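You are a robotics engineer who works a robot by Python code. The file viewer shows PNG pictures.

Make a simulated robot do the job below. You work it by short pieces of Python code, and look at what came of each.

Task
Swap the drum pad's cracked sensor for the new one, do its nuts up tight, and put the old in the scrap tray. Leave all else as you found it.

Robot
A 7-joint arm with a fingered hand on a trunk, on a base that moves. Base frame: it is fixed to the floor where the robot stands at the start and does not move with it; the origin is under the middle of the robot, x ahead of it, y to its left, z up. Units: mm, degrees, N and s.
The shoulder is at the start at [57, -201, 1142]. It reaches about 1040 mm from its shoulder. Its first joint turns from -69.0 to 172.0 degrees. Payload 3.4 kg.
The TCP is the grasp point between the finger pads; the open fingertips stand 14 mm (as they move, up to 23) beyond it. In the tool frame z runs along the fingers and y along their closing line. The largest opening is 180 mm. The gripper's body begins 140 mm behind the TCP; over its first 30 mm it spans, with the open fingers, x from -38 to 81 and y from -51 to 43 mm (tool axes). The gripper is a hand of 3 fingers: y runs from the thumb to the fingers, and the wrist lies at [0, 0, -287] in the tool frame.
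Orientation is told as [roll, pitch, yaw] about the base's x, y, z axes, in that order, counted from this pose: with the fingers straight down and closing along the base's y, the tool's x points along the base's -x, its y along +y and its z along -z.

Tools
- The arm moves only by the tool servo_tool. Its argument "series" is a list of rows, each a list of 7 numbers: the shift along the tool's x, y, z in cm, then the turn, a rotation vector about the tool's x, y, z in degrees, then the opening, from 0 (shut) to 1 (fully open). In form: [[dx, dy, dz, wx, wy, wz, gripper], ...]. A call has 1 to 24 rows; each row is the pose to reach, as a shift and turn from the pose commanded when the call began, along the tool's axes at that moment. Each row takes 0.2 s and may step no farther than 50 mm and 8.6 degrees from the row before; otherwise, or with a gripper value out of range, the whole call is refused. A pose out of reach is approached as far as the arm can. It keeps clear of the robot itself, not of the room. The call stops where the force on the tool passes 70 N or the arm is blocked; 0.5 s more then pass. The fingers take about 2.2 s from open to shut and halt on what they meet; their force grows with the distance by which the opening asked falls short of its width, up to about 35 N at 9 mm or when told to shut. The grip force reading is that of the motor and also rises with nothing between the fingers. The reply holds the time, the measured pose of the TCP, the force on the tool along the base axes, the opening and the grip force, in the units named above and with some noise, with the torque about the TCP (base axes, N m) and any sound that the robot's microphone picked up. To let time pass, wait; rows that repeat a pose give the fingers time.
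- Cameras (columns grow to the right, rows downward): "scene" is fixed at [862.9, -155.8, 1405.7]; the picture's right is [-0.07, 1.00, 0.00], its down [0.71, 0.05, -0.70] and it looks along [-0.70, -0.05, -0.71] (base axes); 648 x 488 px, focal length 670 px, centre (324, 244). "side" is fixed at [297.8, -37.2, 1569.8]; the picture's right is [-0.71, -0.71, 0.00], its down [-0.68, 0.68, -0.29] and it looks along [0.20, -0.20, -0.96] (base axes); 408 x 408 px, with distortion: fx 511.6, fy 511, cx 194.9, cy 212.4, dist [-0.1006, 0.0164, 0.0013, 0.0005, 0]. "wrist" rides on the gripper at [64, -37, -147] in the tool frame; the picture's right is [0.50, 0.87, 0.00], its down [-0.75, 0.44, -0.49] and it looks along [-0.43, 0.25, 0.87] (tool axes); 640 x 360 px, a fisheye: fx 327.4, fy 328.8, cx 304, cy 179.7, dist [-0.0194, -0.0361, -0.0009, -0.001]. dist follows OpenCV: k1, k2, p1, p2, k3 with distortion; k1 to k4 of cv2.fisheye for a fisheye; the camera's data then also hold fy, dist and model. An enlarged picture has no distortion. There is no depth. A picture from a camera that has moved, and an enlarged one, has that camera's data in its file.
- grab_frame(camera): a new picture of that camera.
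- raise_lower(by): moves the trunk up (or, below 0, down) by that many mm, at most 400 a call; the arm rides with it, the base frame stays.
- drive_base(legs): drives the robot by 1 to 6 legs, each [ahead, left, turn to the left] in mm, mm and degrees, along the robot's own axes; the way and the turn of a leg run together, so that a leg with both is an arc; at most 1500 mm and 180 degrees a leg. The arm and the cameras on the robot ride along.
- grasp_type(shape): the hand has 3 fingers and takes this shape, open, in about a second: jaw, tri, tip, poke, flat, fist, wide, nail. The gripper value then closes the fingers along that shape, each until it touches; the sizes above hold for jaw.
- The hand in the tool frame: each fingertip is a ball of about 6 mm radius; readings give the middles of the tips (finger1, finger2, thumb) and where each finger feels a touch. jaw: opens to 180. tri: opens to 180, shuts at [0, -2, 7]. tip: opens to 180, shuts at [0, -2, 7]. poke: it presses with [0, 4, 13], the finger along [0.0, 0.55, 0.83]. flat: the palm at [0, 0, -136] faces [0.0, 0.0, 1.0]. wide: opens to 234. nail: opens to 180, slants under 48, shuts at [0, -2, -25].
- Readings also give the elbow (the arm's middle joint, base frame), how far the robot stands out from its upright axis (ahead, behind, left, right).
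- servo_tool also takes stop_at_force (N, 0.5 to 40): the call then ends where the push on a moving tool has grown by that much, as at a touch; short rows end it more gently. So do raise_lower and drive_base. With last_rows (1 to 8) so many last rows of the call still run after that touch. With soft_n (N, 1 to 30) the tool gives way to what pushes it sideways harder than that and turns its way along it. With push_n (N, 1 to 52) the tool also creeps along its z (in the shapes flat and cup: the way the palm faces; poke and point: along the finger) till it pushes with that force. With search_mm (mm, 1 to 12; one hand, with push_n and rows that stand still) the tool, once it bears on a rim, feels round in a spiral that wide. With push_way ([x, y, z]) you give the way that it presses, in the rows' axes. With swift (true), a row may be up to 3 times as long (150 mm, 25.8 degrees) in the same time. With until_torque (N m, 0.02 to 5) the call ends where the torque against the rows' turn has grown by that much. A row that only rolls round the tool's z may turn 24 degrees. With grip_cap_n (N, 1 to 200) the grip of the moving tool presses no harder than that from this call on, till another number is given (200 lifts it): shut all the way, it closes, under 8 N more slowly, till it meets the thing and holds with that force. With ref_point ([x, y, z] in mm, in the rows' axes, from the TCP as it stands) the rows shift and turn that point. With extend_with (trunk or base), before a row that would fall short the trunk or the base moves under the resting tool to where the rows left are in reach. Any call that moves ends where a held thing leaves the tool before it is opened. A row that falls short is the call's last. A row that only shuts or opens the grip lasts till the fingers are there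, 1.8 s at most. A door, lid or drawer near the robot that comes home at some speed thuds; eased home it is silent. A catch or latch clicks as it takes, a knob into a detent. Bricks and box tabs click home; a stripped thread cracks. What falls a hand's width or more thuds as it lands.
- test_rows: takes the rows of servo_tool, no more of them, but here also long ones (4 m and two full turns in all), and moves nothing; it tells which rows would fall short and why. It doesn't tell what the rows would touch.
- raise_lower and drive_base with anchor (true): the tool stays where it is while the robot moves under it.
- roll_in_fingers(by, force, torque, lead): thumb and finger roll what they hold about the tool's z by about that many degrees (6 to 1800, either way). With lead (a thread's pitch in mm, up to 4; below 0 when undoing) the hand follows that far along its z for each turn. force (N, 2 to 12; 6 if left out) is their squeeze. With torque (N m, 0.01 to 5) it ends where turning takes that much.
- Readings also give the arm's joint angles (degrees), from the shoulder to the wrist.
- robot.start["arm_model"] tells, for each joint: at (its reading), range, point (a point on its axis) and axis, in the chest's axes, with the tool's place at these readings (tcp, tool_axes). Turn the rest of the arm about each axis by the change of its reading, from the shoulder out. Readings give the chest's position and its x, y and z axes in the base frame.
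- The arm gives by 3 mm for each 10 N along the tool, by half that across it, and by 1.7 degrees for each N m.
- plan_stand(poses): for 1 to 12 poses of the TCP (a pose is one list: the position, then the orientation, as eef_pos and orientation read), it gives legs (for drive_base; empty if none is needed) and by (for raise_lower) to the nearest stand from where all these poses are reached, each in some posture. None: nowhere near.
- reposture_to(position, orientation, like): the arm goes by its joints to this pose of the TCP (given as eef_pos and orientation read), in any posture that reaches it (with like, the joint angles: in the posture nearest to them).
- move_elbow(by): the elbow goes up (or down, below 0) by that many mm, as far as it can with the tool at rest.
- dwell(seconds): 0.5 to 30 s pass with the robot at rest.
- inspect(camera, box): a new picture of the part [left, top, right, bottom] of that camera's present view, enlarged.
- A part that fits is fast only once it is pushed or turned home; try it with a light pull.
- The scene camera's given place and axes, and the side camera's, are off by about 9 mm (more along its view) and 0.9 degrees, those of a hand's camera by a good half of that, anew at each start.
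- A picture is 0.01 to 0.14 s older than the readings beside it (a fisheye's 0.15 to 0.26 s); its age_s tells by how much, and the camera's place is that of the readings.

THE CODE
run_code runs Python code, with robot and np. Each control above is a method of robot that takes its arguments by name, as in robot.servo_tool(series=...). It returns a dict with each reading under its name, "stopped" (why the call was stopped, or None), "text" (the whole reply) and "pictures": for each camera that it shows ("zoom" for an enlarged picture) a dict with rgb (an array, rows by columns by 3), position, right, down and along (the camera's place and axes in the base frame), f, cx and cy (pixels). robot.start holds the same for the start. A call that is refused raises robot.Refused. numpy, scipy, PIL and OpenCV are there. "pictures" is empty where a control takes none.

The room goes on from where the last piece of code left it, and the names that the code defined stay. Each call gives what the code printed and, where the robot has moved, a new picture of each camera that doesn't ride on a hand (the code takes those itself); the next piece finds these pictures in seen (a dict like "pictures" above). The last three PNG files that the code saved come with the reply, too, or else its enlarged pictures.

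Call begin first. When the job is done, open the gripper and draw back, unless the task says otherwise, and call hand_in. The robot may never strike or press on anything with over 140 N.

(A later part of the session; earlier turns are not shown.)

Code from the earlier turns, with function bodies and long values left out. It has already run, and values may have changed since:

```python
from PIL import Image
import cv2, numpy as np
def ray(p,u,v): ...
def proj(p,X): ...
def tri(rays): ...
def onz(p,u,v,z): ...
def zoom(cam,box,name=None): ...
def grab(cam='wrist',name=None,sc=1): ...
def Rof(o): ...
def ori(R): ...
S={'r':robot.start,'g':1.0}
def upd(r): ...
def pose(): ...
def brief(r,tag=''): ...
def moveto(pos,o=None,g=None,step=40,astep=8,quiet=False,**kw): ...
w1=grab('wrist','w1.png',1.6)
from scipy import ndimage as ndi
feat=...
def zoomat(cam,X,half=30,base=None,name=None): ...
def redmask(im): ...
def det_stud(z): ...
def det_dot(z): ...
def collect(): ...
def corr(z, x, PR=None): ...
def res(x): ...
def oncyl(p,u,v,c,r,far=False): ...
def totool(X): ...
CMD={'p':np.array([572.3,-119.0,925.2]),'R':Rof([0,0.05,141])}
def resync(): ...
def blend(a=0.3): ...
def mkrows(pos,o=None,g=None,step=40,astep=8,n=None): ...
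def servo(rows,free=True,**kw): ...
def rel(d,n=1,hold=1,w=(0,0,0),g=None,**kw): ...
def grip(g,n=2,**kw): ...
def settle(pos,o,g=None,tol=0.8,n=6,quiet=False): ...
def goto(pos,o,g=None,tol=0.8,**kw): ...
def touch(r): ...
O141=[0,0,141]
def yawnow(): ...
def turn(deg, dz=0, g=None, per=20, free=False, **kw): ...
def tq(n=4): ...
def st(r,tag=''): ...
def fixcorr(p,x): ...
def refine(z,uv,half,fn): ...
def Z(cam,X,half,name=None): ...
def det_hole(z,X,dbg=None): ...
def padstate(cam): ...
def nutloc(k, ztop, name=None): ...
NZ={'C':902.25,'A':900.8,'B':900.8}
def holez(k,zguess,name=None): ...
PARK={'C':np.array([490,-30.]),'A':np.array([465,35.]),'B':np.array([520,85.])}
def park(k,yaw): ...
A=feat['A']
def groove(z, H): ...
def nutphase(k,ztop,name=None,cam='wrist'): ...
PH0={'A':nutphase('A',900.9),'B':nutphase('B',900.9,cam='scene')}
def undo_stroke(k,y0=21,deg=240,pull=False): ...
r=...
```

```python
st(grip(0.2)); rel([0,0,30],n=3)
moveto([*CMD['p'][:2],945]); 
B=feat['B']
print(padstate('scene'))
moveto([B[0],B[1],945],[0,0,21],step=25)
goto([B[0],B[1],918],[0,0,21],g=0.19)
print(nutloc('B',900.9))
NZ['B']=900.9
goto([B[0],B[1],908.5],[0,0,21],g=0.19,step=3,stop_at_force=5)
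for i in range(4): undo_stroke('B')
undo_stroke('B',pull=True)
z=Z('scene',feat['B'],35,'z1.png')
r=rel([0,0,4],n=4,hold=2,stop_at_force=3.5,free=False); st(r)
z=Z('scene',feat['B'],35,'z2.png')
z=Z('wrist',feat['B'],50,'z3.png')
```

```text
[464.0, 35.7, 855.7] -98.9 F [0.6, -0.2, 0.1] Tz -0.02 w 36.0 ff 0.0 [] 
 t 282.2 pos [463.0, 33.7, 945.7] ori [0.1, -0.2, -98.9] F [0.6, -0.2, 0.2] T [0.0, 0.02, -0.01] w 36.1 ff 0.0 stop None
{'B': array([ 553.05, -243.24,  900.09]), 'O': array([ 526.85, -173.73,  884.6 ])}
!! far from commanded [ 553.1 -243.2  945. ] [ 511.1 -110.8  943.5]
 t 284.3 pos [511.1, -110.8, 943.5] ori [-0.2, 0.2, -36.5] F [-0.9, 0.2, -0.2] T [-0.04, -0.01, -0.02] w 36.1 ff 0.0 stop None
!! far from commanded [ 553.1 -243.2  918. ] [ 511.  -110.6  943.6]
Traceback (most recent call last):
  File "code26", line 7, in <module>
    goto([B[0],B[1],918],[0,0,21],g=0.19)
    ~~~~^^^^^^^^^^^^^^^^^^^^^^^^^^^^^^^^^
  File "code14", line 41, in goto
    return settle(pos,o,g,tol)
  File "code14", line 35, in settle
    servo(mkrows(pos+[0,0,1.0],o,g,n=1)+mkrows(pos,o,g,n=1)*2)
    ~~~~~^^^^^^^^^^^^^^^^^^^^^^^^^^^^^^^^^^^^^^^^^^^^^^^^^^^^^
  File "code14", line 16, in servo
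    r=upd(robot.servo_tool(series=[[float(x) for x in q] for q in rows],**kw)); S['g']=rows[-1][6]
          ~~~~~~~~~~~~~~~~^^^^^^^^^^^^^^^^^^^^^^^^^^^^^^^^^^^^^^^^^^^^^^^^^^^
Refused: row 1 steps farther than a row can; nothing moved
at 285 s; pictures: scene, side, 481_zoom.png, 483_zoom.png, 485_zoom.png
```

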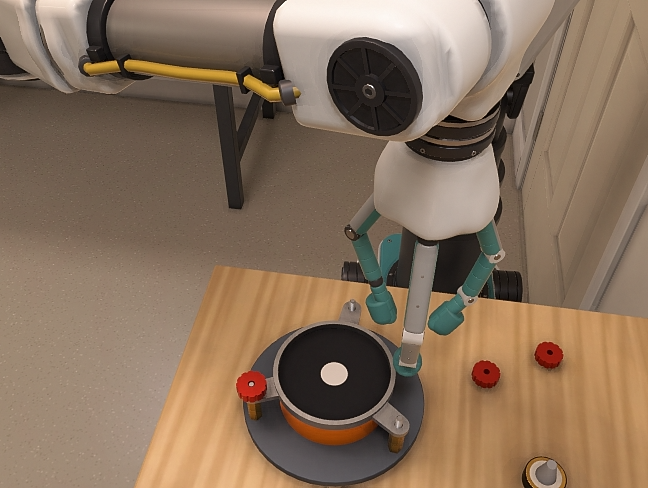

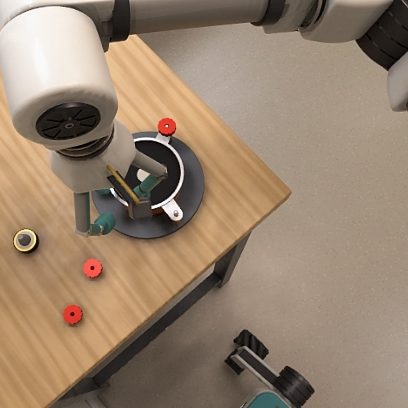

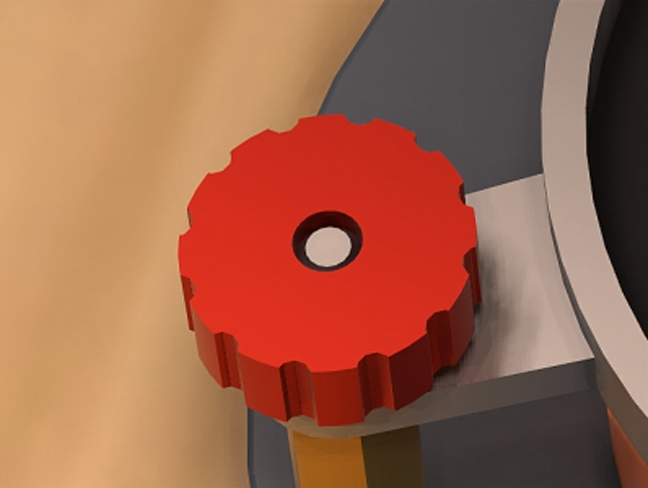

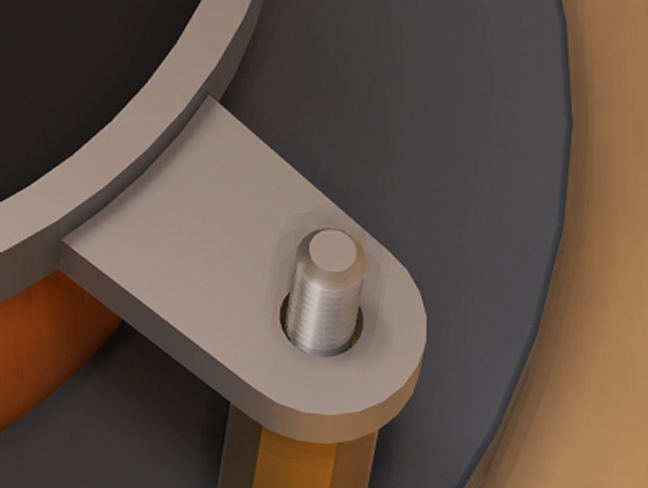

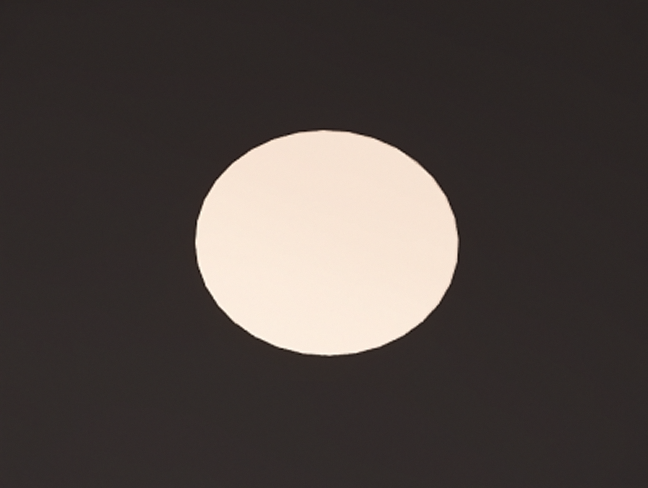

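```python
print(S['r']['joint angles'])
def yawnow():
    y=ori(CMD['R'])[2]; est=141-S['r']['joint angles'][6]
    return y+360*np.round((est-y)/360)
_mv=moveto
def moveto(pos,o=None,g=None,step=40,astep=8,quiet=False,**kw):
    if o is not None:
        dy=o[2]-yawnow()
        if abs(dy)>150:
            mid=(CMD['p']+np.array(pos,float))/2
            r=_mv(mid,[o[0],o[1],o[2]-dy/2],g,step,astep,True,**kw)
            if r['stopped']: return r
    r=_mv(pos,o,g,step,astep,quiet,**kw)
    if not r['stopped'] and np.linalg.norm(pose()[0]-np.array(pos))>8: raise RuntimeError('fell short: '+r['text'])
    return r
resync(); print(yawnow())
moveto([B[0],B[1],945],[0,0,21],step=25)
goto([B[0],B[1],918],[0,0,21],g=0.19)
print(nutloc('B',900.9))
NZ['B']=900.9
goto([B[0],B[1],908.5],[0,0,21],g=0.19,step=3,stop_at_force=5)
for i in range(4): undo_stroke('B')
undo_stroke('B',pull=True)
z=Z('scene',feat['B'],35,'z1.png')
r=rel([0,0,4],n=4,hold=2,stop_at_force=3.5,free=False); st(r)
z=Z('scene',feat['B'],35,'z2.png')
z=Z('wrist',feat['B'],50,'z3.png')
```

```text
[98.4, 40.0, -77.0, 101.0, -86.7, 103.6, -172.0]
323.5
 t 293.6 pos [553.9, -243.0, 946.5] ori [0.3, -0.3, 21.0] F [-0.1, 0.0, 0.6] T [-0.02, -0.01, 0.02] w 33.4 ff 0.0 stop None
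settled 0 t 294.4 pos [552.6, -243.0, 918.3] ori [0.2, -0.2, 21.2] F [-0.1, 0.3, 0.0] T [-0.02, 0.02, -0.03] w 33.4 ff 0.0 stop None
(array([ 552.15, -243.12,  900.9 ]), array([ 552.13, -243.16,  900.1 ]), np.float64(900.9840430260081))
settled 5 t 299.7 pos [553.2, -242.8, 908.3] ori [0.0, -0.1, 20.8] F [-0.1, -0.3, -0.1] T [-0.02, 0.02, 0.01] w 33.4 ff 0.1 stop None
turn [552.5, -243.8, 909.4] -98.7 F [-2.5, 2.9, -0.4] Tz -0.05 w 23.3 ff 4.8 ['touch: [[12.4, 3.8, 7.8], [-10.6, 6.3, 7.1], [-1.5, -13.2, 7.1]]'] 
   901.5666666666666 (array([ 552.81, -242.3 ,  901.57]), array([ 552.79, -242.29,  900.1 ]), np.float64(901.5971675286878)) (28.9, 18.5)
turn [551.9, -244.7, 909.5] -99.0 F [0.4, 3.2, 0.8] Tz -0.02 w 22.8 ff 5.1 ['touch: [[11.6, 5.7, 6.8], [-9.7, 5.5, 6.4], [0.2, -12.0, 6.2]]'] 
   902.2333333333332 (array([ 553.15, -241.22,  902.23]), array([ 553.11, -241.2 ,  900.1 ]), np.float64(902.2858259446567)) (0.9, 18.9)
turn [552.3, -243.6, 909.9] -98.7 F [-0.5, 3.6, -0.2] Tz -0.03 w 23.2 ff 4.1 ['touch: [[11.7, 6.7, 7.2], [-10.7, 7.2, 7.3], [0.6, -11.4, 7.1]]'] 
   902.8999999999999 (array([ 552.37, -242.27,  902.9 ]), array([ 552.38, -242.4 ,  900.1 ]), np.float64(902.6485670779758)) (2.3, 21.8)
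turn [552.3, -242.8, 909.3] -98.9 F [-0.2, 1.1, 1.1] Tz -0.07 w 23.2 ff 2.9 ['touch: [[11.1, 5.7, 8.5], [-10.9, 7.7, 6.7], [0.7, -13.0, 7.8]]'] 
   903.5666666666665 (array([ 551.82, -242.58,  903.57]), array([ 551.86, -242.88,  900.1 ]), np.float64(903.0110364026142)) (1.8, 19.0)
turn [553.5, -243.3, 909.8] -99.0 F [-0.4, 0.5, 0.2] Tz -0.04 w 23.2 ff 3.2 ['touch: [[12.3, 6.2, 7.0], [-10.0, 6.8, 7.2], [0.4, -12.0, 8.0]]'] 
 [552.8, -243.4, 913.6] -99.1 F [-0.8, 1.9, 0.0] Tz 0.0 w 23.5 ff 3.8 ['touch: [[11.2, 5.3, 6.7], [-12.2, 7.5, 6.9], [0.3, -12.8, 7.5]]']
at 345 s; pictures: scene, side, z1.png, z2.png, z3.png
```

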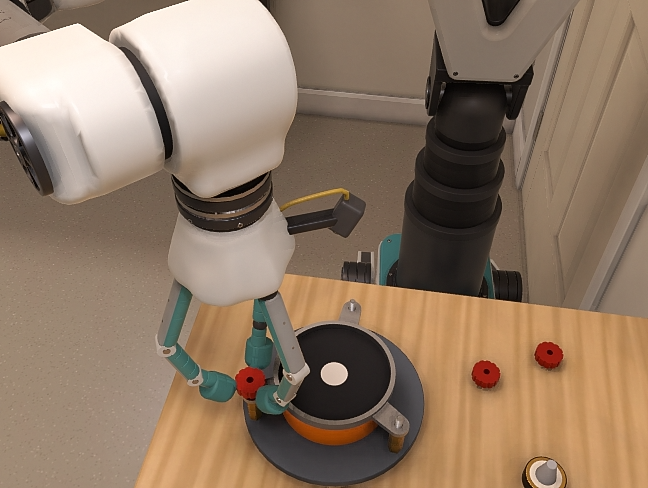

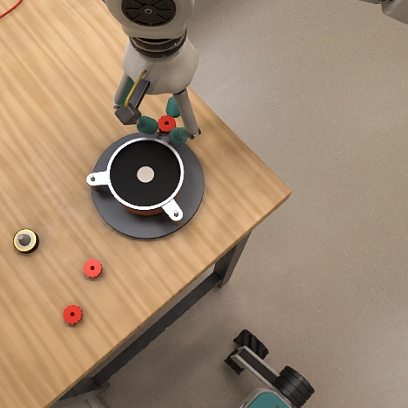

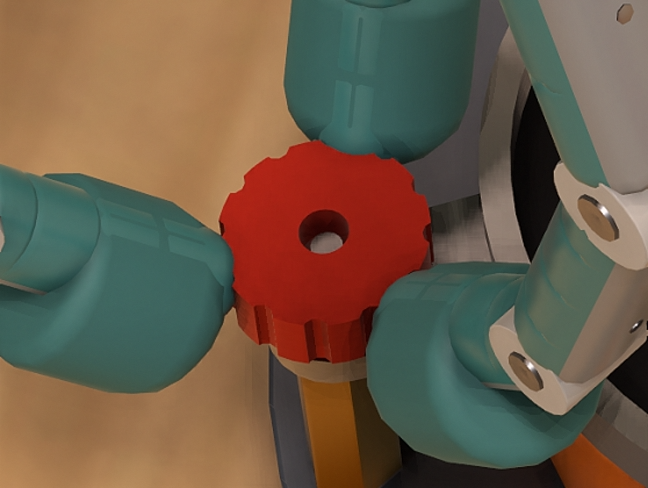

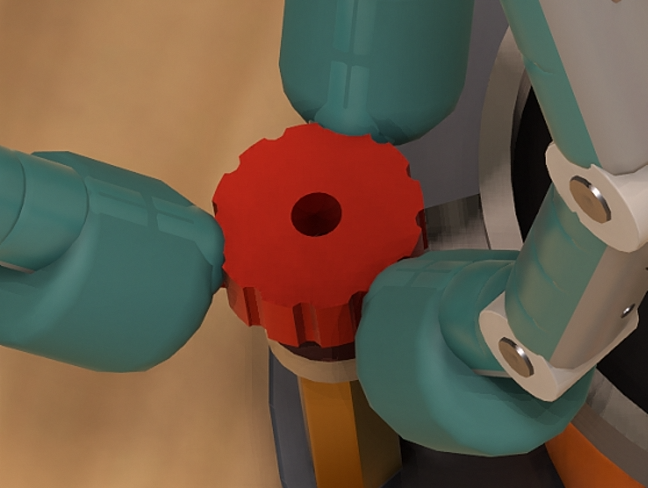

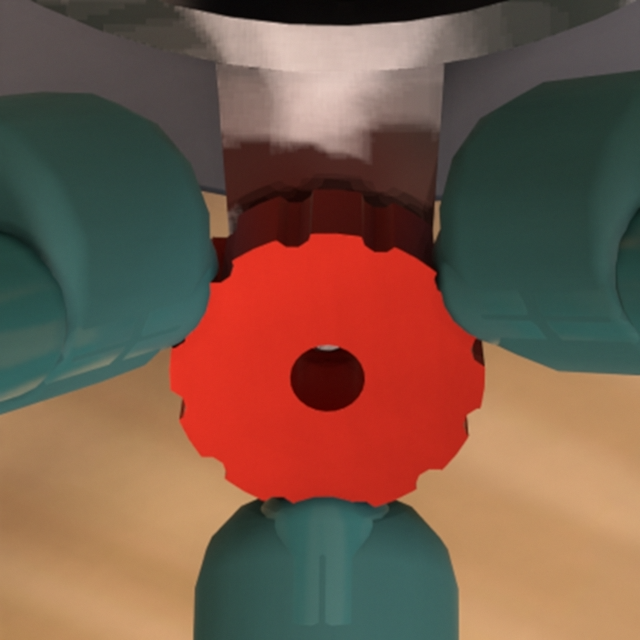

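```python
r=rel([0,0,14],n=10,hold=2,stop_at_force=4.5); st(r)
if not r['stopped']:
    PARK['B']=np.array([525,75.])
    r=park('B',261)
```

```text
[553.0, -244.3, 926.4] -99.1 F [0.7, -0.1, 0.2] Tz -0.01 w 22.9 ff 3.0 ['touch: [[12.2, 6.0, 7.1], [-11.1, 7.4, 7.5], [-0.1, -12.5, 7.2]]'] 
 [522.6, 75.5, 865.1] -99.1 F [0.7, 0.1, 0.2] Tz -0.01 w 22.9 ff 3.3 ['touch: [[12.0, 5.6, 6.2], [-11.1, 5.9, 6.6], [0.7, -12.1, 6.6]]'] 
down [524.1, 74.8, 857.3] -99.1 F [0.3, -0.3, 1.7] Tz 0.01 w 24.0 ff 4.9 ['touch: [[12.1, 6.9, 6.3], [-11.8, 6.8, 6.6], [-0.2, -11.1, 6.1]]'] stopped in row 16: the force on the tool changed by as much as was asked; the commanded pose now lies on the row's line, as far along as the tool got
at 357 s; pictures: scene, side, z1.png
```

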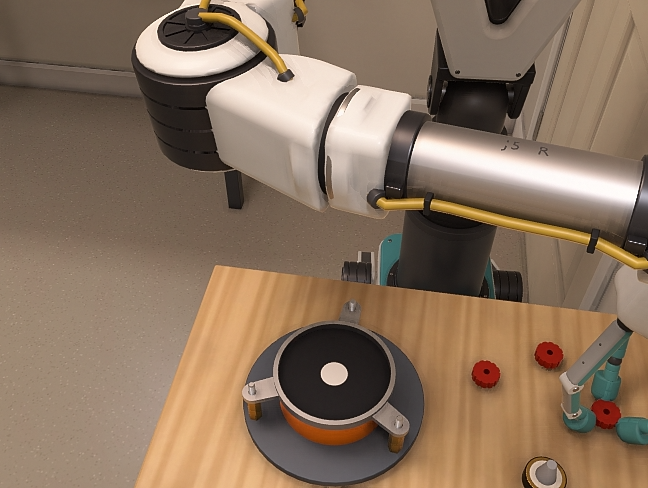

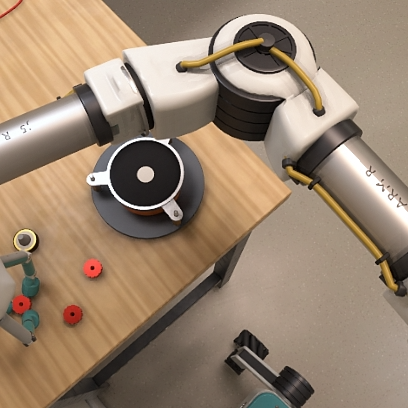

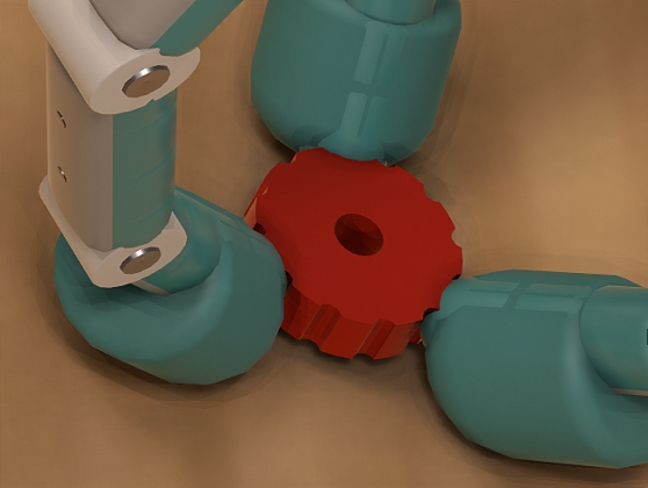

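```python
st(grip(0.2)); rel([0,0,30],n=3)
moveto([*CMD['p'][:2],950]); 
for q in [(195,378),(215,370),(280,412),(368,457),(262,0),(140,300),(870,200)]: print(q,onz(w1,q[0]/1.6,q[1]/1.6,840))
O=feat['O']
moveto([O[0],O[1],960],[0,0,81],g=0.72,step=25)
goto([O[0],O[1],925],[0,0,81])
print(S['r']['fingertips'])
w=grab('wrist','w1.png',1.6)
print(padstate('wrist'))
p,R=pose()
print(robot.test_rows(series=[[*(R.T@(np.array([700,-170,850.])-p)/10),0,0,0,0.72]])['text'])
print(robot.test_rows(series=[[*(R.T@(np.array([775,120,870.])-p)/10),0,0,0,0.72]])['text'])
```

```text
[524.1, 74.7, 856.9] -99.1 F [-0.1, 0.1, 0.5] Tz 0.01 w 35.0 ff 0.0 [] 
 t 360.4 pos [527.0, 74.0, 949.2] ori [0.1, -0.1, -99.1] F [1.1, 0.3, 0.4] T [-0.01, 0.0, -0.02] w 35.0 ff 0.0 stop None
(195, 378) [ 953.39 -269.37  840.  ]
(215, 370) [ 925.11 -247.92  840.  ]
(280, 412) [ 939.3  -162.72  840.  ]
(368, 457) [949.1  -50.37 840.  ]
(262, 0) [ 555.1  -322.57  840.  ]
(140, 300) [ 886.54 -355.74  840.  ]
(870, 200) [410.19 240.82 840.  ]
 t 366.4 pos [527.3, -172.9, 959.5] ori [0.2, 0.2, 81.3] F [0.5, -0.5, -0.2] T [0.01, -0.04, -0.02] w 131.9 ff 0.1 stop None
settled 5 t 371.8 pos [527.6, -173.9, 925.6] ori [0.3, 0.2, 80.8] F [-0.3, 0.7, 0.0] T [0.01, 0.02, 0.01] w 131.9 ff 0.1 stop None
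[[62.6, 34.9, 7.7], [-61.3, 35.0, 8.1], [0.5, -70.9, 7.6]]
{'O': array([ 526.73, -174.73,  884.6 ])}
every row is in reach
fingertips at the last pose, as now bent (base frame): [[656.0, -225.0, 841.0], [676.0, -103.0, 841.0], [771.0, -180.0, 841.0]]
would fall short: row 1 (row 1: joint 4 at its end (1 is at the shoulder); short by 48.0 mm and 0.0 degrees; the last pose is in reach with the trunk moved by -100.0 mm; with extend_with the robot looks for a place from which the rows are in reach)
fingertips at the last pose, as now bent (base frame): [[730.0, 65.0, 862.0], [750.0, 187.0, 861.0], [845.0, 110.0, 861.0]]
at 372 s; pictures: scene, side, w1.png
```

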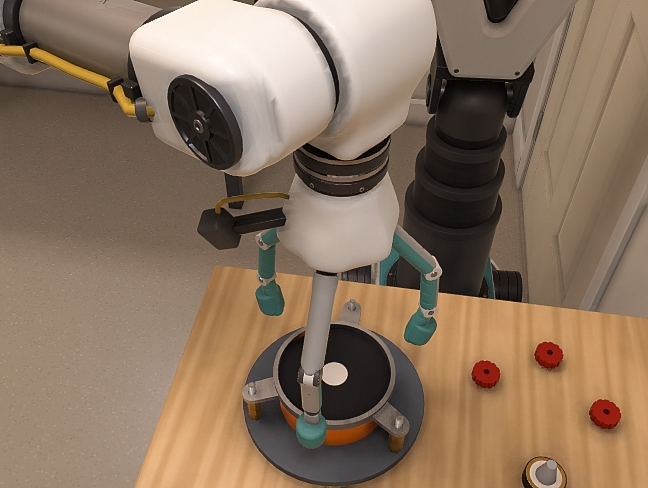

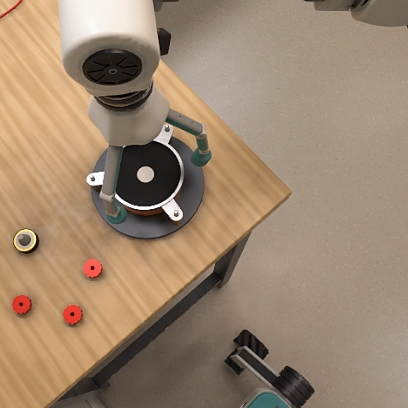

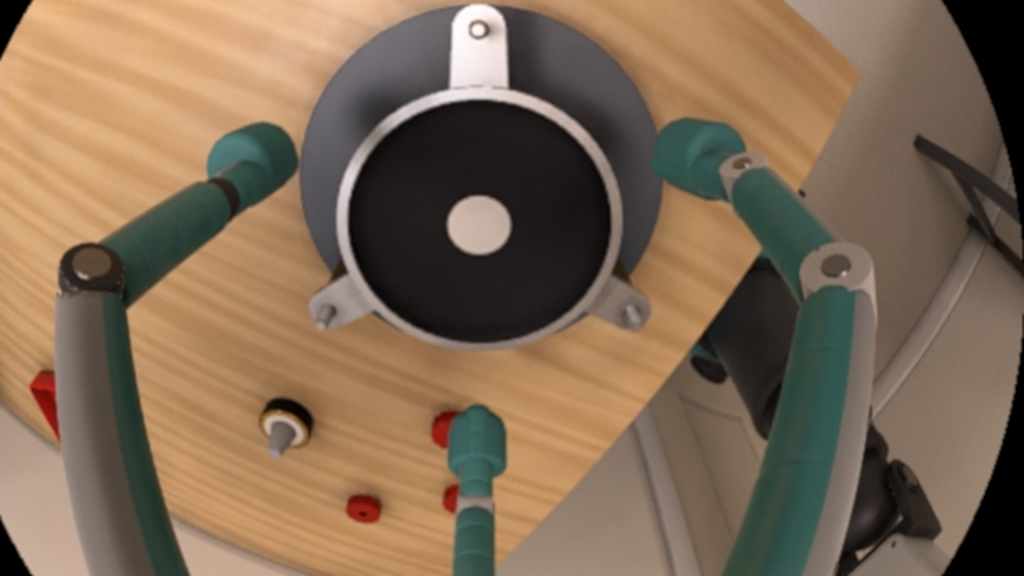

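```python
O81=[0,0,81]
r=moveto([O[0],O[1],896.5],O81,step=4,stop_at_force=4); settle([O[0],O[1],896.5],O81,tol=0.7); st(S['r'])
st(grip(0.62)); st(grip(0.0,grip_cap_n=10),'shut'); r=upd(robot.dwell(seconds=0.5)); print(r['text'])
def sheet(zs_,name,sz=420):
    Image.fromarray(np.hstack([cv2.resize(z['rgb'],(int(sz*z['rgb'].shape[1]/z['rgb'].shape[0]),sz),interpolation=cv2.INTER_AREA) if z is not None else np.zeros((sz,sz,3),np.uint8) for z in zs_])).save(name)
ref_hoop=[Z('wrist',feat[k]-[0,0,6],30) for k in 'ABC']; ref_pose=pose()
sheet(ref_hoop,'z1.png')
z=Z('scene',feat['O'],110,'z2.png')
w=grab('wrist','w1.png',1.6)
```

```text
t 374.1 pos [527.6, -174.4, 895.4] ori [0.3, 0.2, 80.8] F [-0.4, -0.2, 0.3] T [0.02, -0.02, -0.01] w 131.9 ff 0.0 stop None
settled 5 t 378.5 pos [526.7, -173.9, 896.9] ori [-0.1, 0.0, 81.4] F [0.2, -0.1, 0.0] T [0.05, -0.03, 0.02] w 131.9 ff 0.1 stop None
 [526.7, -173.9, 896.9] 81.4 F [0.2, -0.1, 0.0] Tz 0.02 w 131.9 ff 0.1 [] 
 [526.7, -174.0, 896.8] 81.4 F [0.2, -0.4, -1.1] Tz 0.01 w 113.0 ff 0.1 [] 
shut [526.7, -173.9, 896.6] 81.4 F [0.0, 0.4, 0.4] Tz 0.01 w 100.1 ff 9.8 ['touch: [[45.7, 27.1, 7.5], [-45.8, 27.4, 7.0], [0.4, -52.8, 7.1]]'] 
time: 381.7
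eef_pos: [526.7, -173.9, 896.6]
orientation: [-0.1, 0.0, 81.4]
ft_force: [0.8, -0.2, 0.1]
mean force: [0.17, 0.53, -0.24]
ft_torque: [0.0, 0.02, -0.03]
gripper_width: 100.1
finger_force: 10.1
shape: tip
fingertips: [[48.9, 28.8, 7.9], [-48.4, 28.8, 6.0], [0.4, -57.4, 7.2]]
touch: [[45.9, 27.0, 7.7], [-46.1, 27.8, 6.8], [-0.3, -52.9, 6.8]]
joint angles: [98.1, 48.9, -84.1, 101.4, -88.6, 96.4, 61.4]
elbow: [337.7, -471.5, 1144.4]
trunk travel left (down, up): [-246.0, 296.0]
robot x, y, heading: [-3.0, -0.5, -0.1]
stands out: [629.0, 255.0, 235.0, 550.0]
chest position: [40.6, -5.6, 1141.4]
chest axes: [[0.9915, 0.0006, -0.13], [0.0, 1.0, 0.0044], [0.13, -0.0043, 0.9915]]
at 382 s; pictures: scene, side, z1.png, z2.png, w1.png
```

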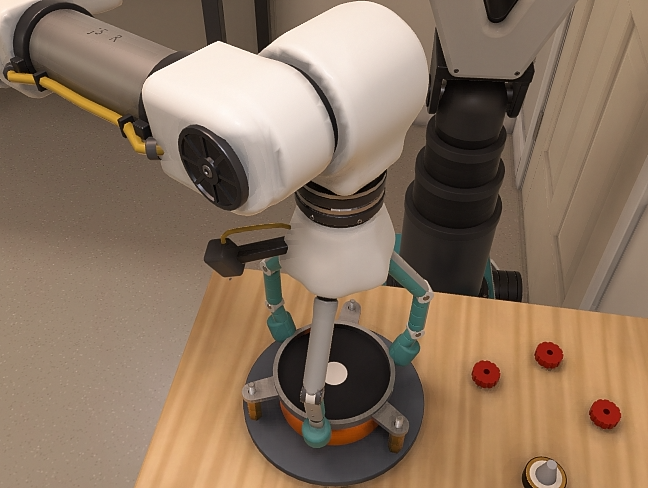

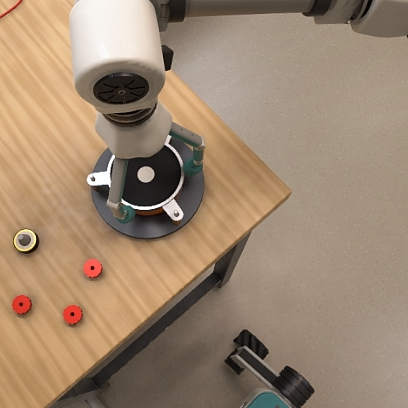

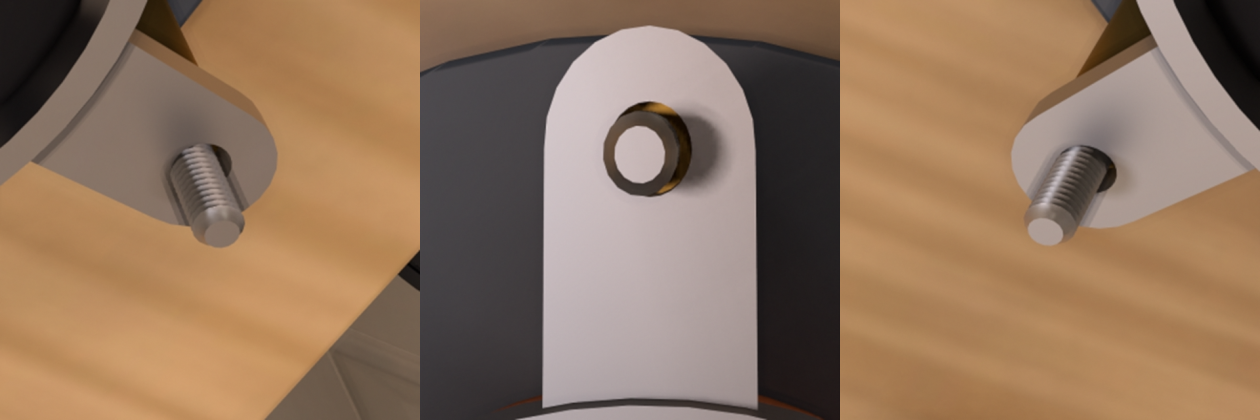

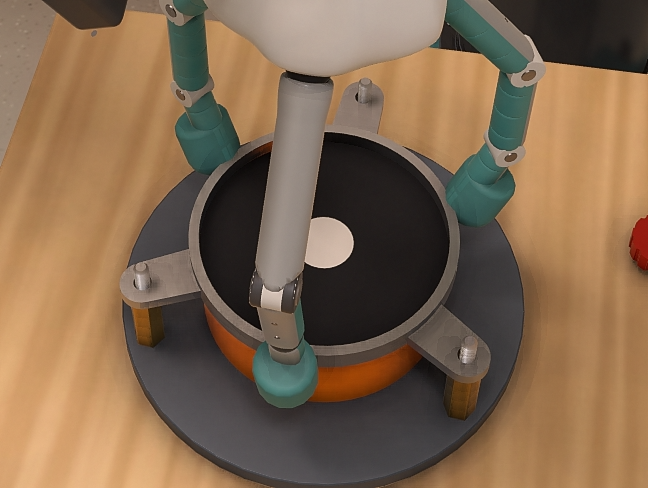

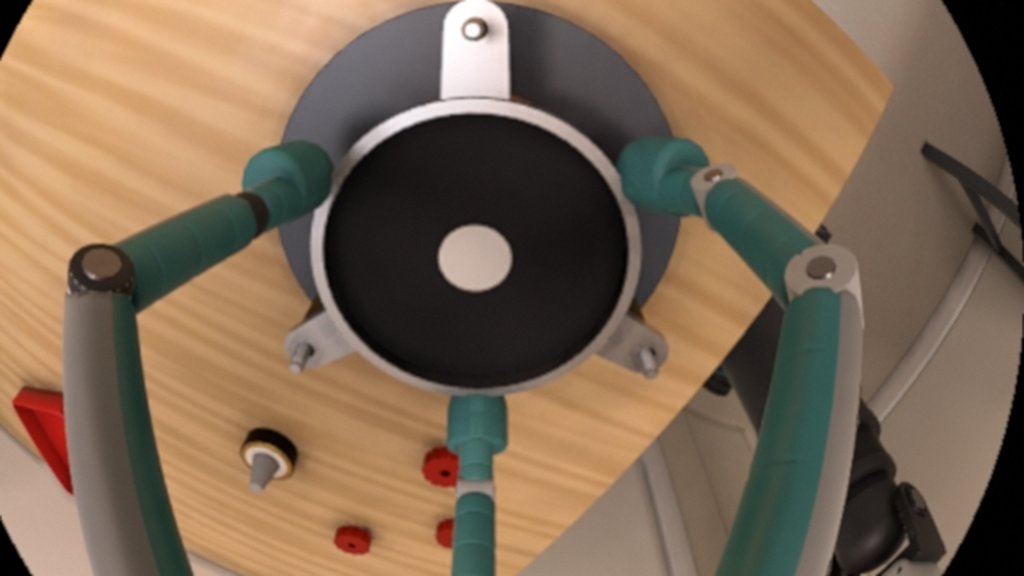

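```python
r=rel([0,0,10],n=10,hold=2,stop_at_force=6,free=False); st(r)
z=Z('scene',feat['O'],110,'z1.png')
if not r['stopped']:
    r=rel([0,0,16],n=12,hold=2,stop_at_force=6,free=False); st(r)
print(tq(2))
z=Z('scene',feat['O'],110,'z2.png')
w=grab('wrist','w1.png',1.6)
```

```text
[527.3, -174.2, 906.0] 81.3 F [0.7, 1.4, -0.7] Tz -0.02 w 100.9 ff 10.0 ['touch: [[45.8, 26.5, 8.1], [-45.6, 27.1, 7.4], [0.1, -53.7, 6.8]]'] 
 [527.2, -173.5, 921.8] 81.4 F [-0.5, 0.2, -0.9] Tz 0.02 w 100.9 ff 10.3 ['touch: [[46.1, 26.7, 8.9], [-46.4, 27.3, 6.9], [-0.3, -53.0, 6.6]]'] 
(array([ 0.02, -0.01,  0.01]), array([ 0.33,  0.2 , -0.55]))
at 388 s; pictures: scene, side, z1.png, z2.png, w1.png
```

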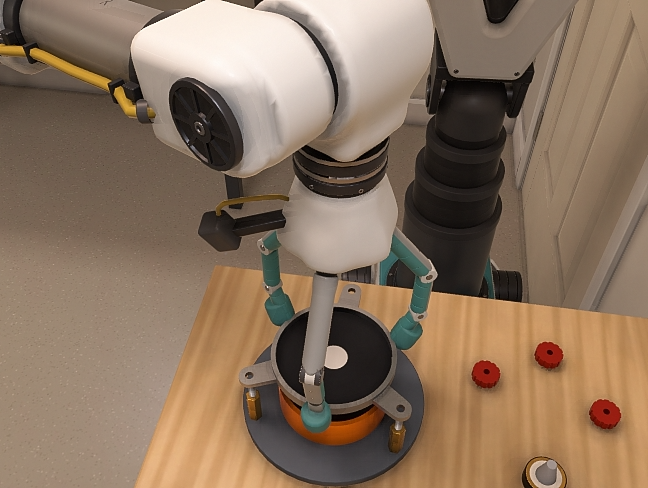

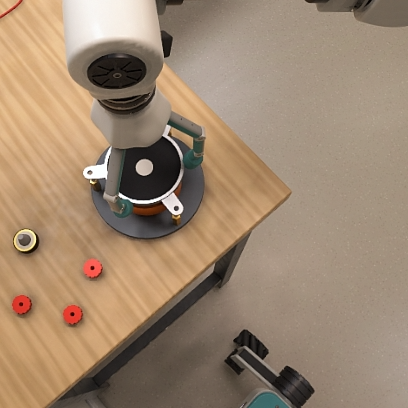

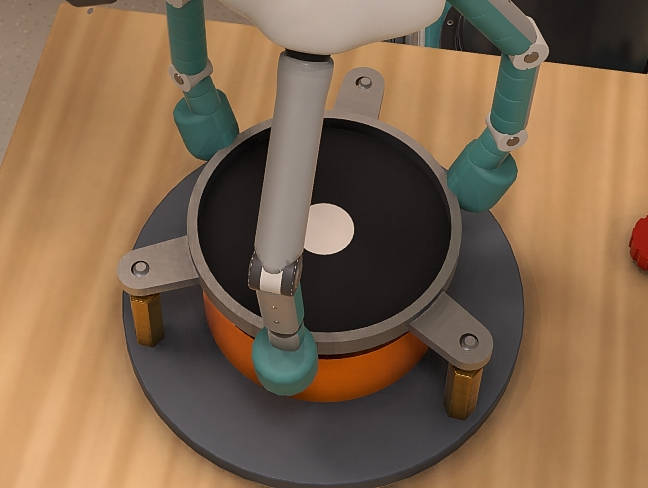

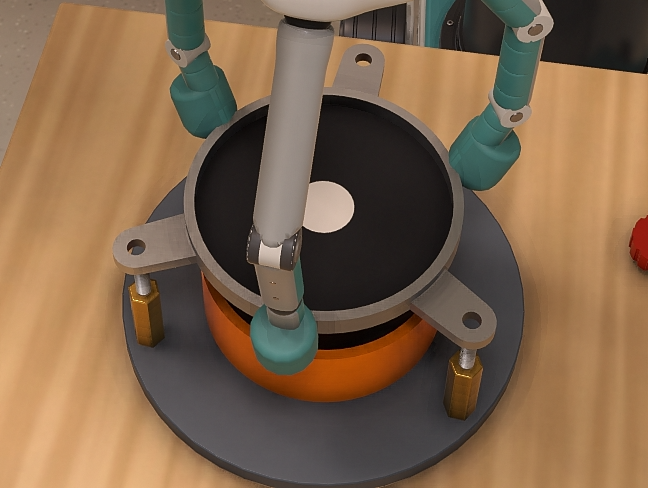

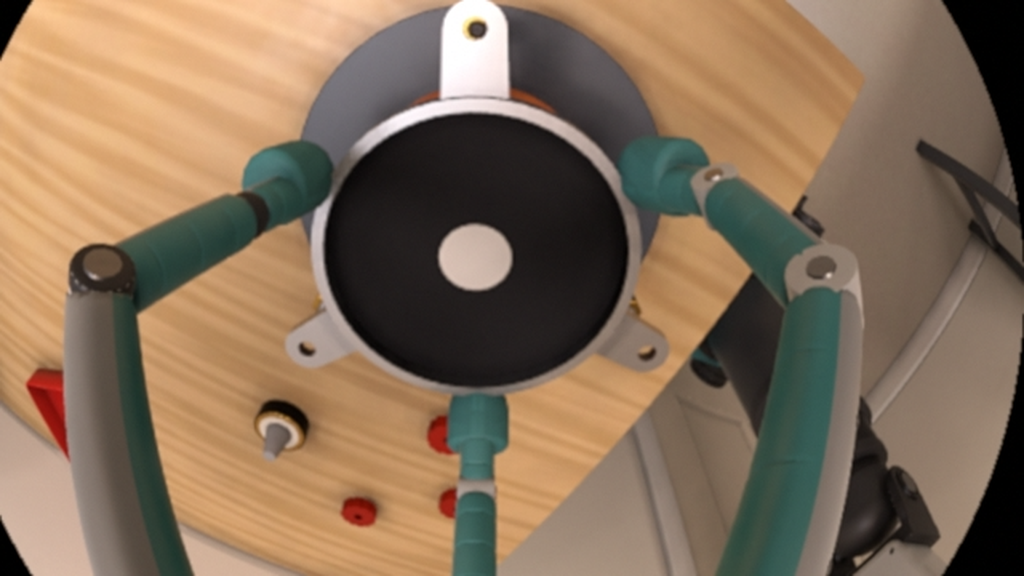

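```python
HP=np.array([718,-185.])
moveto([O[0],O[1],945],O81,step=10)
moveto([*HP,945],O81,step=20)
r=moveto([*HP,864],O81,step=15); st(r)
r=moveto([*HP,848],O81,step=0.8,stop_at_force=3); st(r); print(r['fingertips'])
w=grab('wrist','w1.png',1.6)
z=Z('scene',feat['O']-[0,0,20],90,'z1.png')
z=Z('side',feat['O']-[0,0,20],55,'z2.png')
```

```text
t 389.1 pos [528.1, -173.8, 943.2] ori [-0.1, -0.1, 80.9] F [0.0, 0.9, -1.2] T [0.0, -0.01, 0.02] w 100.4 ff 10.1 stop None
 t 391.6 pos [718.2, -187.2, 945.1] ori [0.0, 0.0, 81.0] F [1.0, -0.2, -1.3] T [0.04, 0.02, 0.0] w 100.4 ff 10.4 stop None
 t 393.4 pos [718.1, -184.7, 863.8] ori [-0.1, 0.0, 80.9] F [-0.4, 0.3, -1.1] T [-0.01, 0.02, -0.02] w 100.4 ff 9.8 stop None
 [718.1, -184.7, 863.8] 80.9 F [-0.4, 0.3, -1.1] Tz -0.02 w 100.4 ff 9.8 ['touch: [[46.1, 27.4, 7.8], [-46.3, 27.3, 6.6], [-0.6, -53.7, 6.9]]'] 
 t 396.9 pos [718.5, -185.3, 854.4] ori [0.0, 0.1, 81.0] F [0.0, 0.2, -0.7] T [-0.02, -0.03, 0.0] w 100.3 ff 10.1 stop stopped in row 15: the force on the tool changed by as much as was asked; the commanded pose now lies on the row's line, as far along as the tool got
 [718.5, -185.3, 854.4] 81.0 F [0.0, 0.2, -0.7] Tz 0.0 w 100.3 ff 10.1 ['touch: [[45.9, 27.1, 8.7], [-46.1, 26.9, 7.1], [-0.1, -53.0, 6.6]]'] stopped in row 15: the force on the tool changed by as much as was asked; the commanded pose now lies on the row's line, as far along as the tool got
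[[48.8, 28.9, 8.4], [-48.4, 28.8, 6.0], [0.4, -57.4, 7.2]]
at 397 s; pictures: scene, side, w1.png, z1.png, z2.png
```

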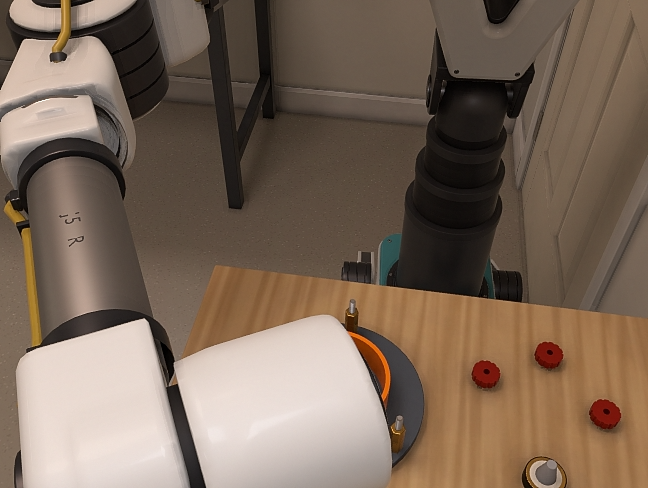

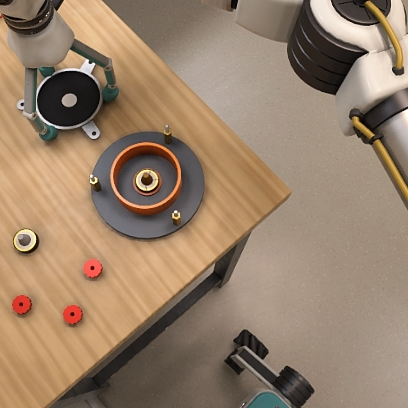

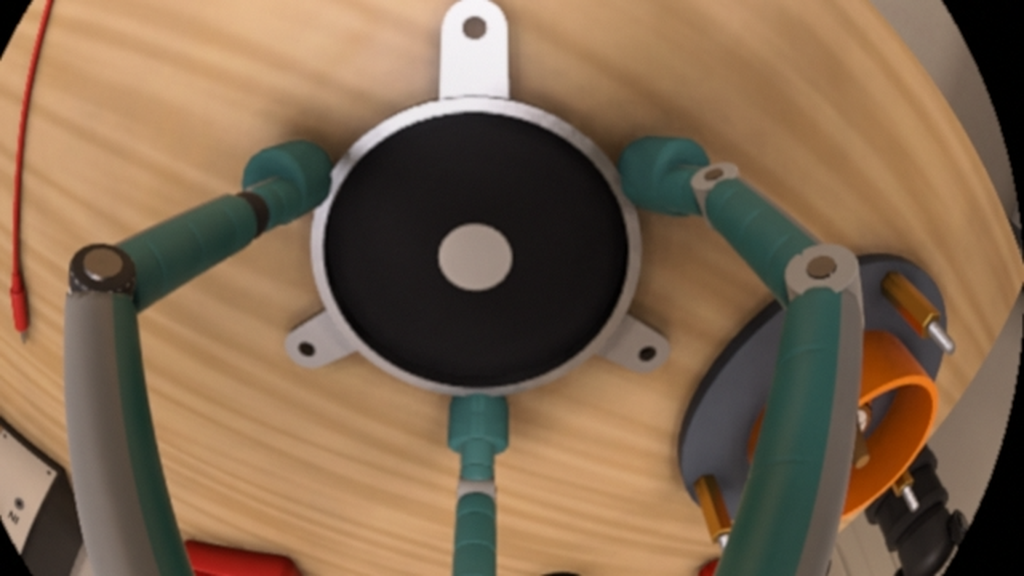

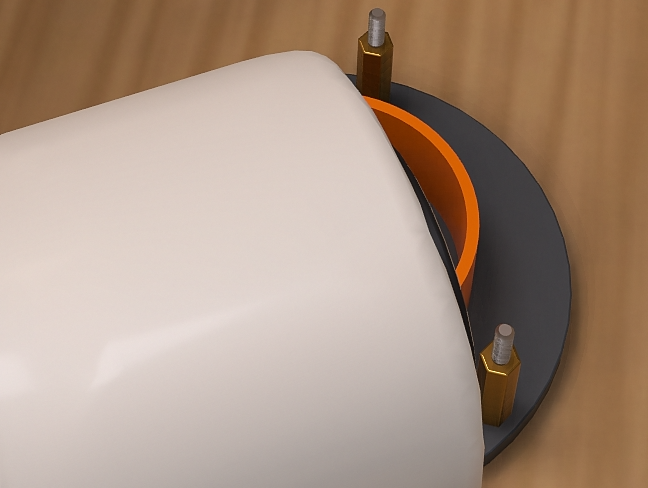

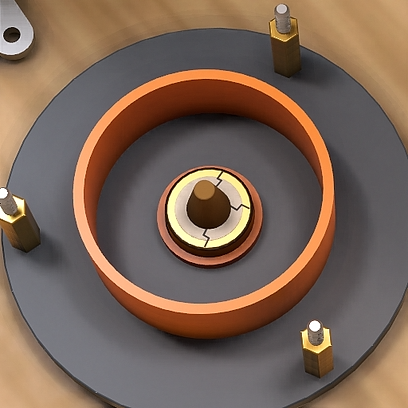

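```python
r=grip(0.68); st(r); print([l for l in r['text'].split('\n') if 'sound' in l or 'hear' in l])
rel([0,0,30],n=3); moveto([*HP,945],O81)
moveto([O[0],O[1],950],O81,g=0.3,step=25)
upd(robot.dwell(seconds=0.5))
so1=Z('wrist',[O[0],O[1],865],50,'z1.png')
so2=Z('scene',[O[0],O[1],865],40,'z2.png')
moveto([O[0]+10,O[1]+60,950],O81); upd(robot.dwell(seconds=0.5))
so3=Z('wrist',[O[0],O[1],865],50,'z3.png')
```

```text
[718.2, -184.6, 855.3] 80.9 F [-0.2, 0.6, 0.0] Tz 0.02 w 120.7 ff 0.0 [] 
[]
 t 400.8 pos [715.3, -184.8, 944.8] ori [-0.1, 0.0, 80.9] F [-0.7, 0.1, 0.1] T [-0.01, 0.02, 0.03] w 120.6 ff 0.0 stop None
 t 402.9 pos [525.3, -173.0, 951.1] ori [-0.3, -0.1, 80.9] F [-0.2, -0.2, 0.7] T [-0.01, 0.0, 0.04] w 54.4 ff 0.1 stop None
 t 405.0 pos [538.4, -112.2, 949.8] ori [0.1, 0.0, 81.0] F [-0.9, -0.3, 0.1] T [0.01, 0.03, 0.02] w 54.4 ff 0.1 stop None
at 405 s; pictures: scene, side, z1.png, z2.png, z3.png
```

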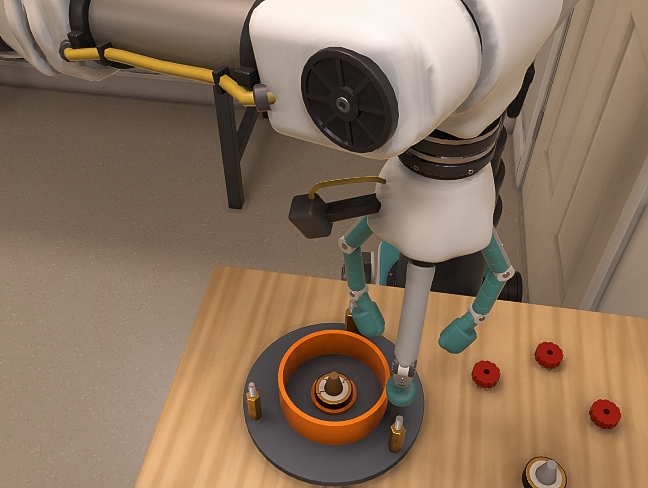

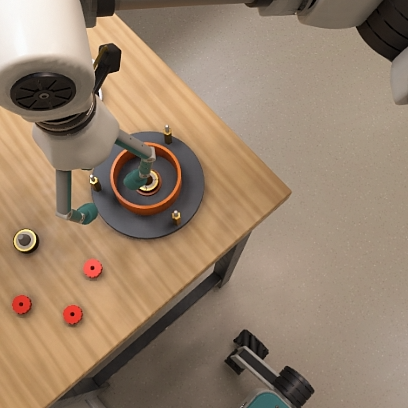

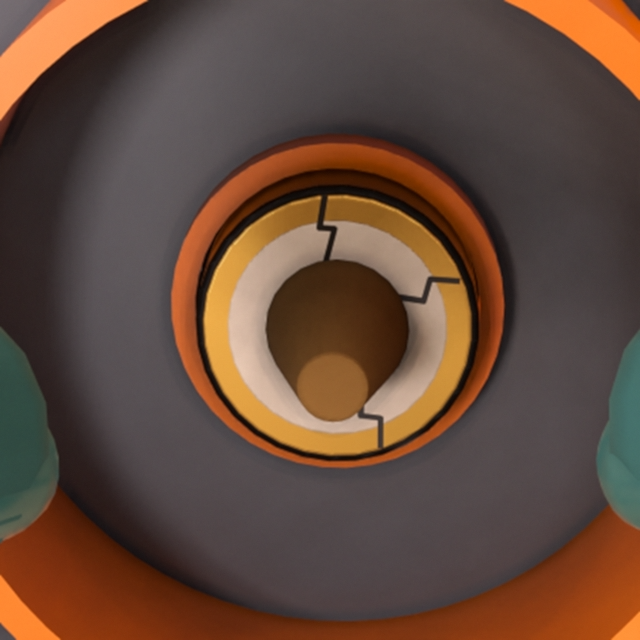

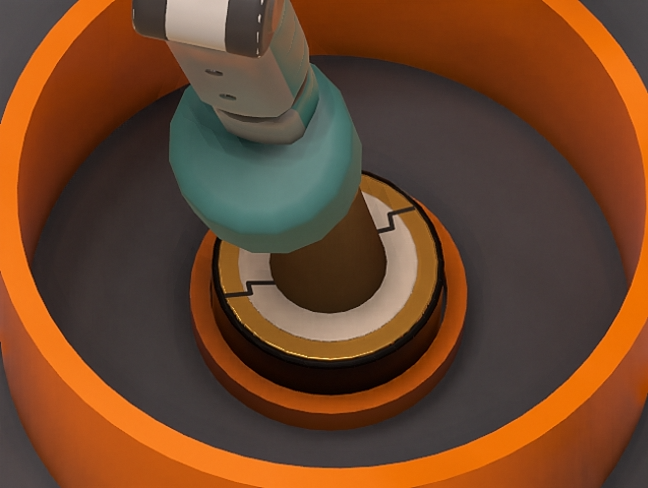

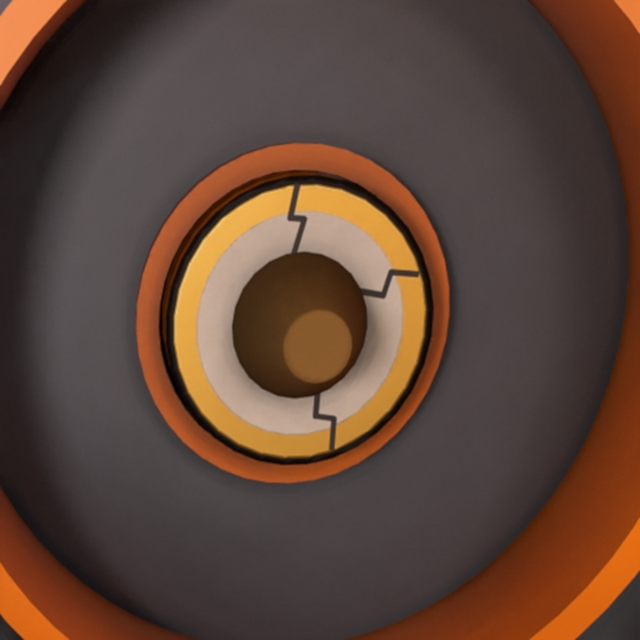

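```python
so2=Z('scene',[O[0],O[1],865],40,'z2.png')
print('tip',tri([ray(so1,333,387),ray(so3,317.5,346)]))
for z in (859,861,863):
    print(z,[onz(so3,*q,z) for q in [(167,322),(433,322),(300,178),(300,464)]])
print('crack',tri([ray(so1,430,280),ray(so3,390,272)]),tri([ray(so1,318,227),ray(so3,289,216)]))
print('seat',[onz(so3,*q,853) for q in [(137,313),(450,313),(294,143),(294,483),(160,313),(300,171)]])
print('cone',[onz(so3,*q,861) for q in [(233,325),(367,325)]],[onz(so3,*q,883) for q in [(284,346),(351,346)]])
zz=Z('side',[O[0],O[1],865],55,'z1.png')
```

```text
tip (array([ 526.66, -174.43,  882.34]), [0.6, 0.6])
859 [array([ 543.36, -168.46,  859.  ]), array([ 510.63, -180.88,  859.  ]), array([ 533.95, -189.99,  859.  ]), array([ 519.53, -158.31,  859.  ])]
861 [array([ 543.5 , -168.64,  861.  ]), array([ 511.05, -180.96,  861.  ]), array([ 534.17, -189.99,  861.  ]), array([ 519.88, -158.58,  861.  ])]
863 [array([ 543.65, -168.83,  863.  ]), array([ 511.47, -181.04,  863.  ]), array([ 534.39, -189.99,  863.  ]), array([ 520.22, -158.85,  863.  ])]
crack (array([ 518.45, -184.22,  862.03]), [0.6, 0.6]) (array([ 533.31, -185.52,  862.43]), [0.6, 0.6])
seat [array([ 547.14, -167.5 ,  853.  ]), array([ 507.74, -182.45,  853.  ]), array([ 535.66, -193.34,  853.  ]), array([ 518.22, -154.84,  853.  ]), array([ 544.24, -168.6 ,  853.  ]), array([ 533.61, -190.71,  853.  ])]
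cone [array([ 535.3 , -171.37,  861.  ]), array([ 518.94, -177.58,  861.  ])] [array([ 531.05, -173.18,  883.  ]), array([ 523.6 , -176.01,  883.  ])]
at 405 s; pictures: z2.png, z1.png
```

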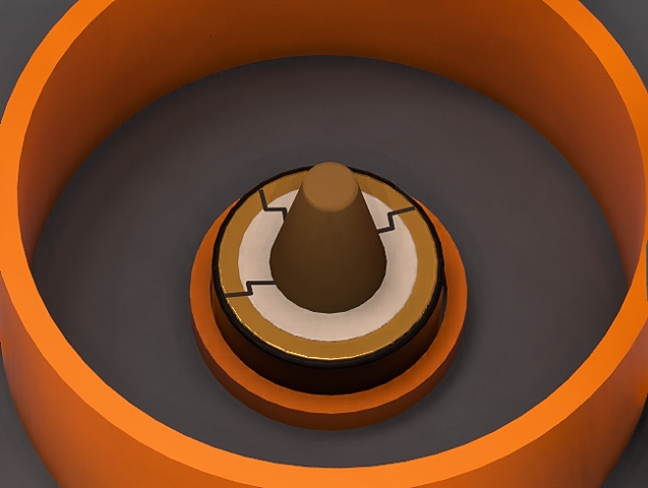

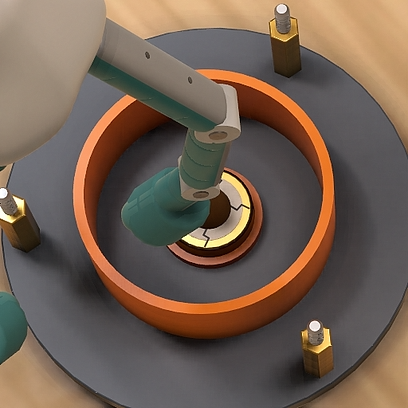

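```python
print(tri([ray(so2,329.5,186.5),ray(so3,317.5,346),ray(so1,333,387)]), onz(so2,329.5,186.5,883),onz(so2,328,263,862))
SEAT=np.array([527.0,-174.1])
moveto([*SEAT,930],O141,g=0.11)
goto([*SEAT,903],O141,g=0.11)
r=moveto([*SEAT,880],O141,step=2,stop_at_force=3.5); st(r)
if not r['stopped']: settle([*SEAT,880],O141)
st(S['r']); print(S['r']['fingertips'])
z=Z('scene',[O[0],O[1],875],60,'z1.png')
z=Z('wrist',[O[0],O[1],870],110,'z2.png')
```

```text
(array([ 526.55, -174.17,  881.4 ]), [0.1, 0.6, 0.6]) [ 527.6 -174.   883. ] [ 527.55 -173.91  862.  ]
 t 407.6 pos [526.5, -174.1, 931.1] ori [0.2, -0.6, 141.1] F [-0.1, 0.0, -0.2] T [0.01, -0.02, 0.01] w 20.3 ff 0.0 stop None
settled 2 t 410.0 pos [527.4, -174.1, 903.6] ori [0.0, -0.4, 141.1] F [0.1, 0.6, -0.6] T [-0.01, -0.02, -0.01] w 20.6 ff 0.0 stop None
 t 413.0 pos [527.6, -174.1, 880.2] ori [0.2, 0.0, 141.1] F [0.6, -0.2, -0.1] T [-0.01, 0.0, -0.03] w 20.6 ff 0.1 stop None
 [527.6, -174.1, 880.2] 141.1 F [0.6, -0.2, -0.1] Tz -0.03 w 20.6 ff 0.1 [] 
settled 0 t 413.0 pos [527.6, -174.1, 880.2] ori [0.2, 0.0, 141.1] F [0.6, -0.2, -0.1] T [-0.01, 0.0, -0.03] w 20.6 ff 0.1 stop None
 [527.6, -174.1, 880.2] 141.1 F [0.6, -0.2, -0.1] Tz -0.03 w 20.6 ff 0.1 [] 
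[[14.0, 8.2, 7.1], [-14.1, 7.9, 6.5], [0.2, -15.8, 7.8]]
at 413 s; pictures: scene, side, z1.png, z2.png
```

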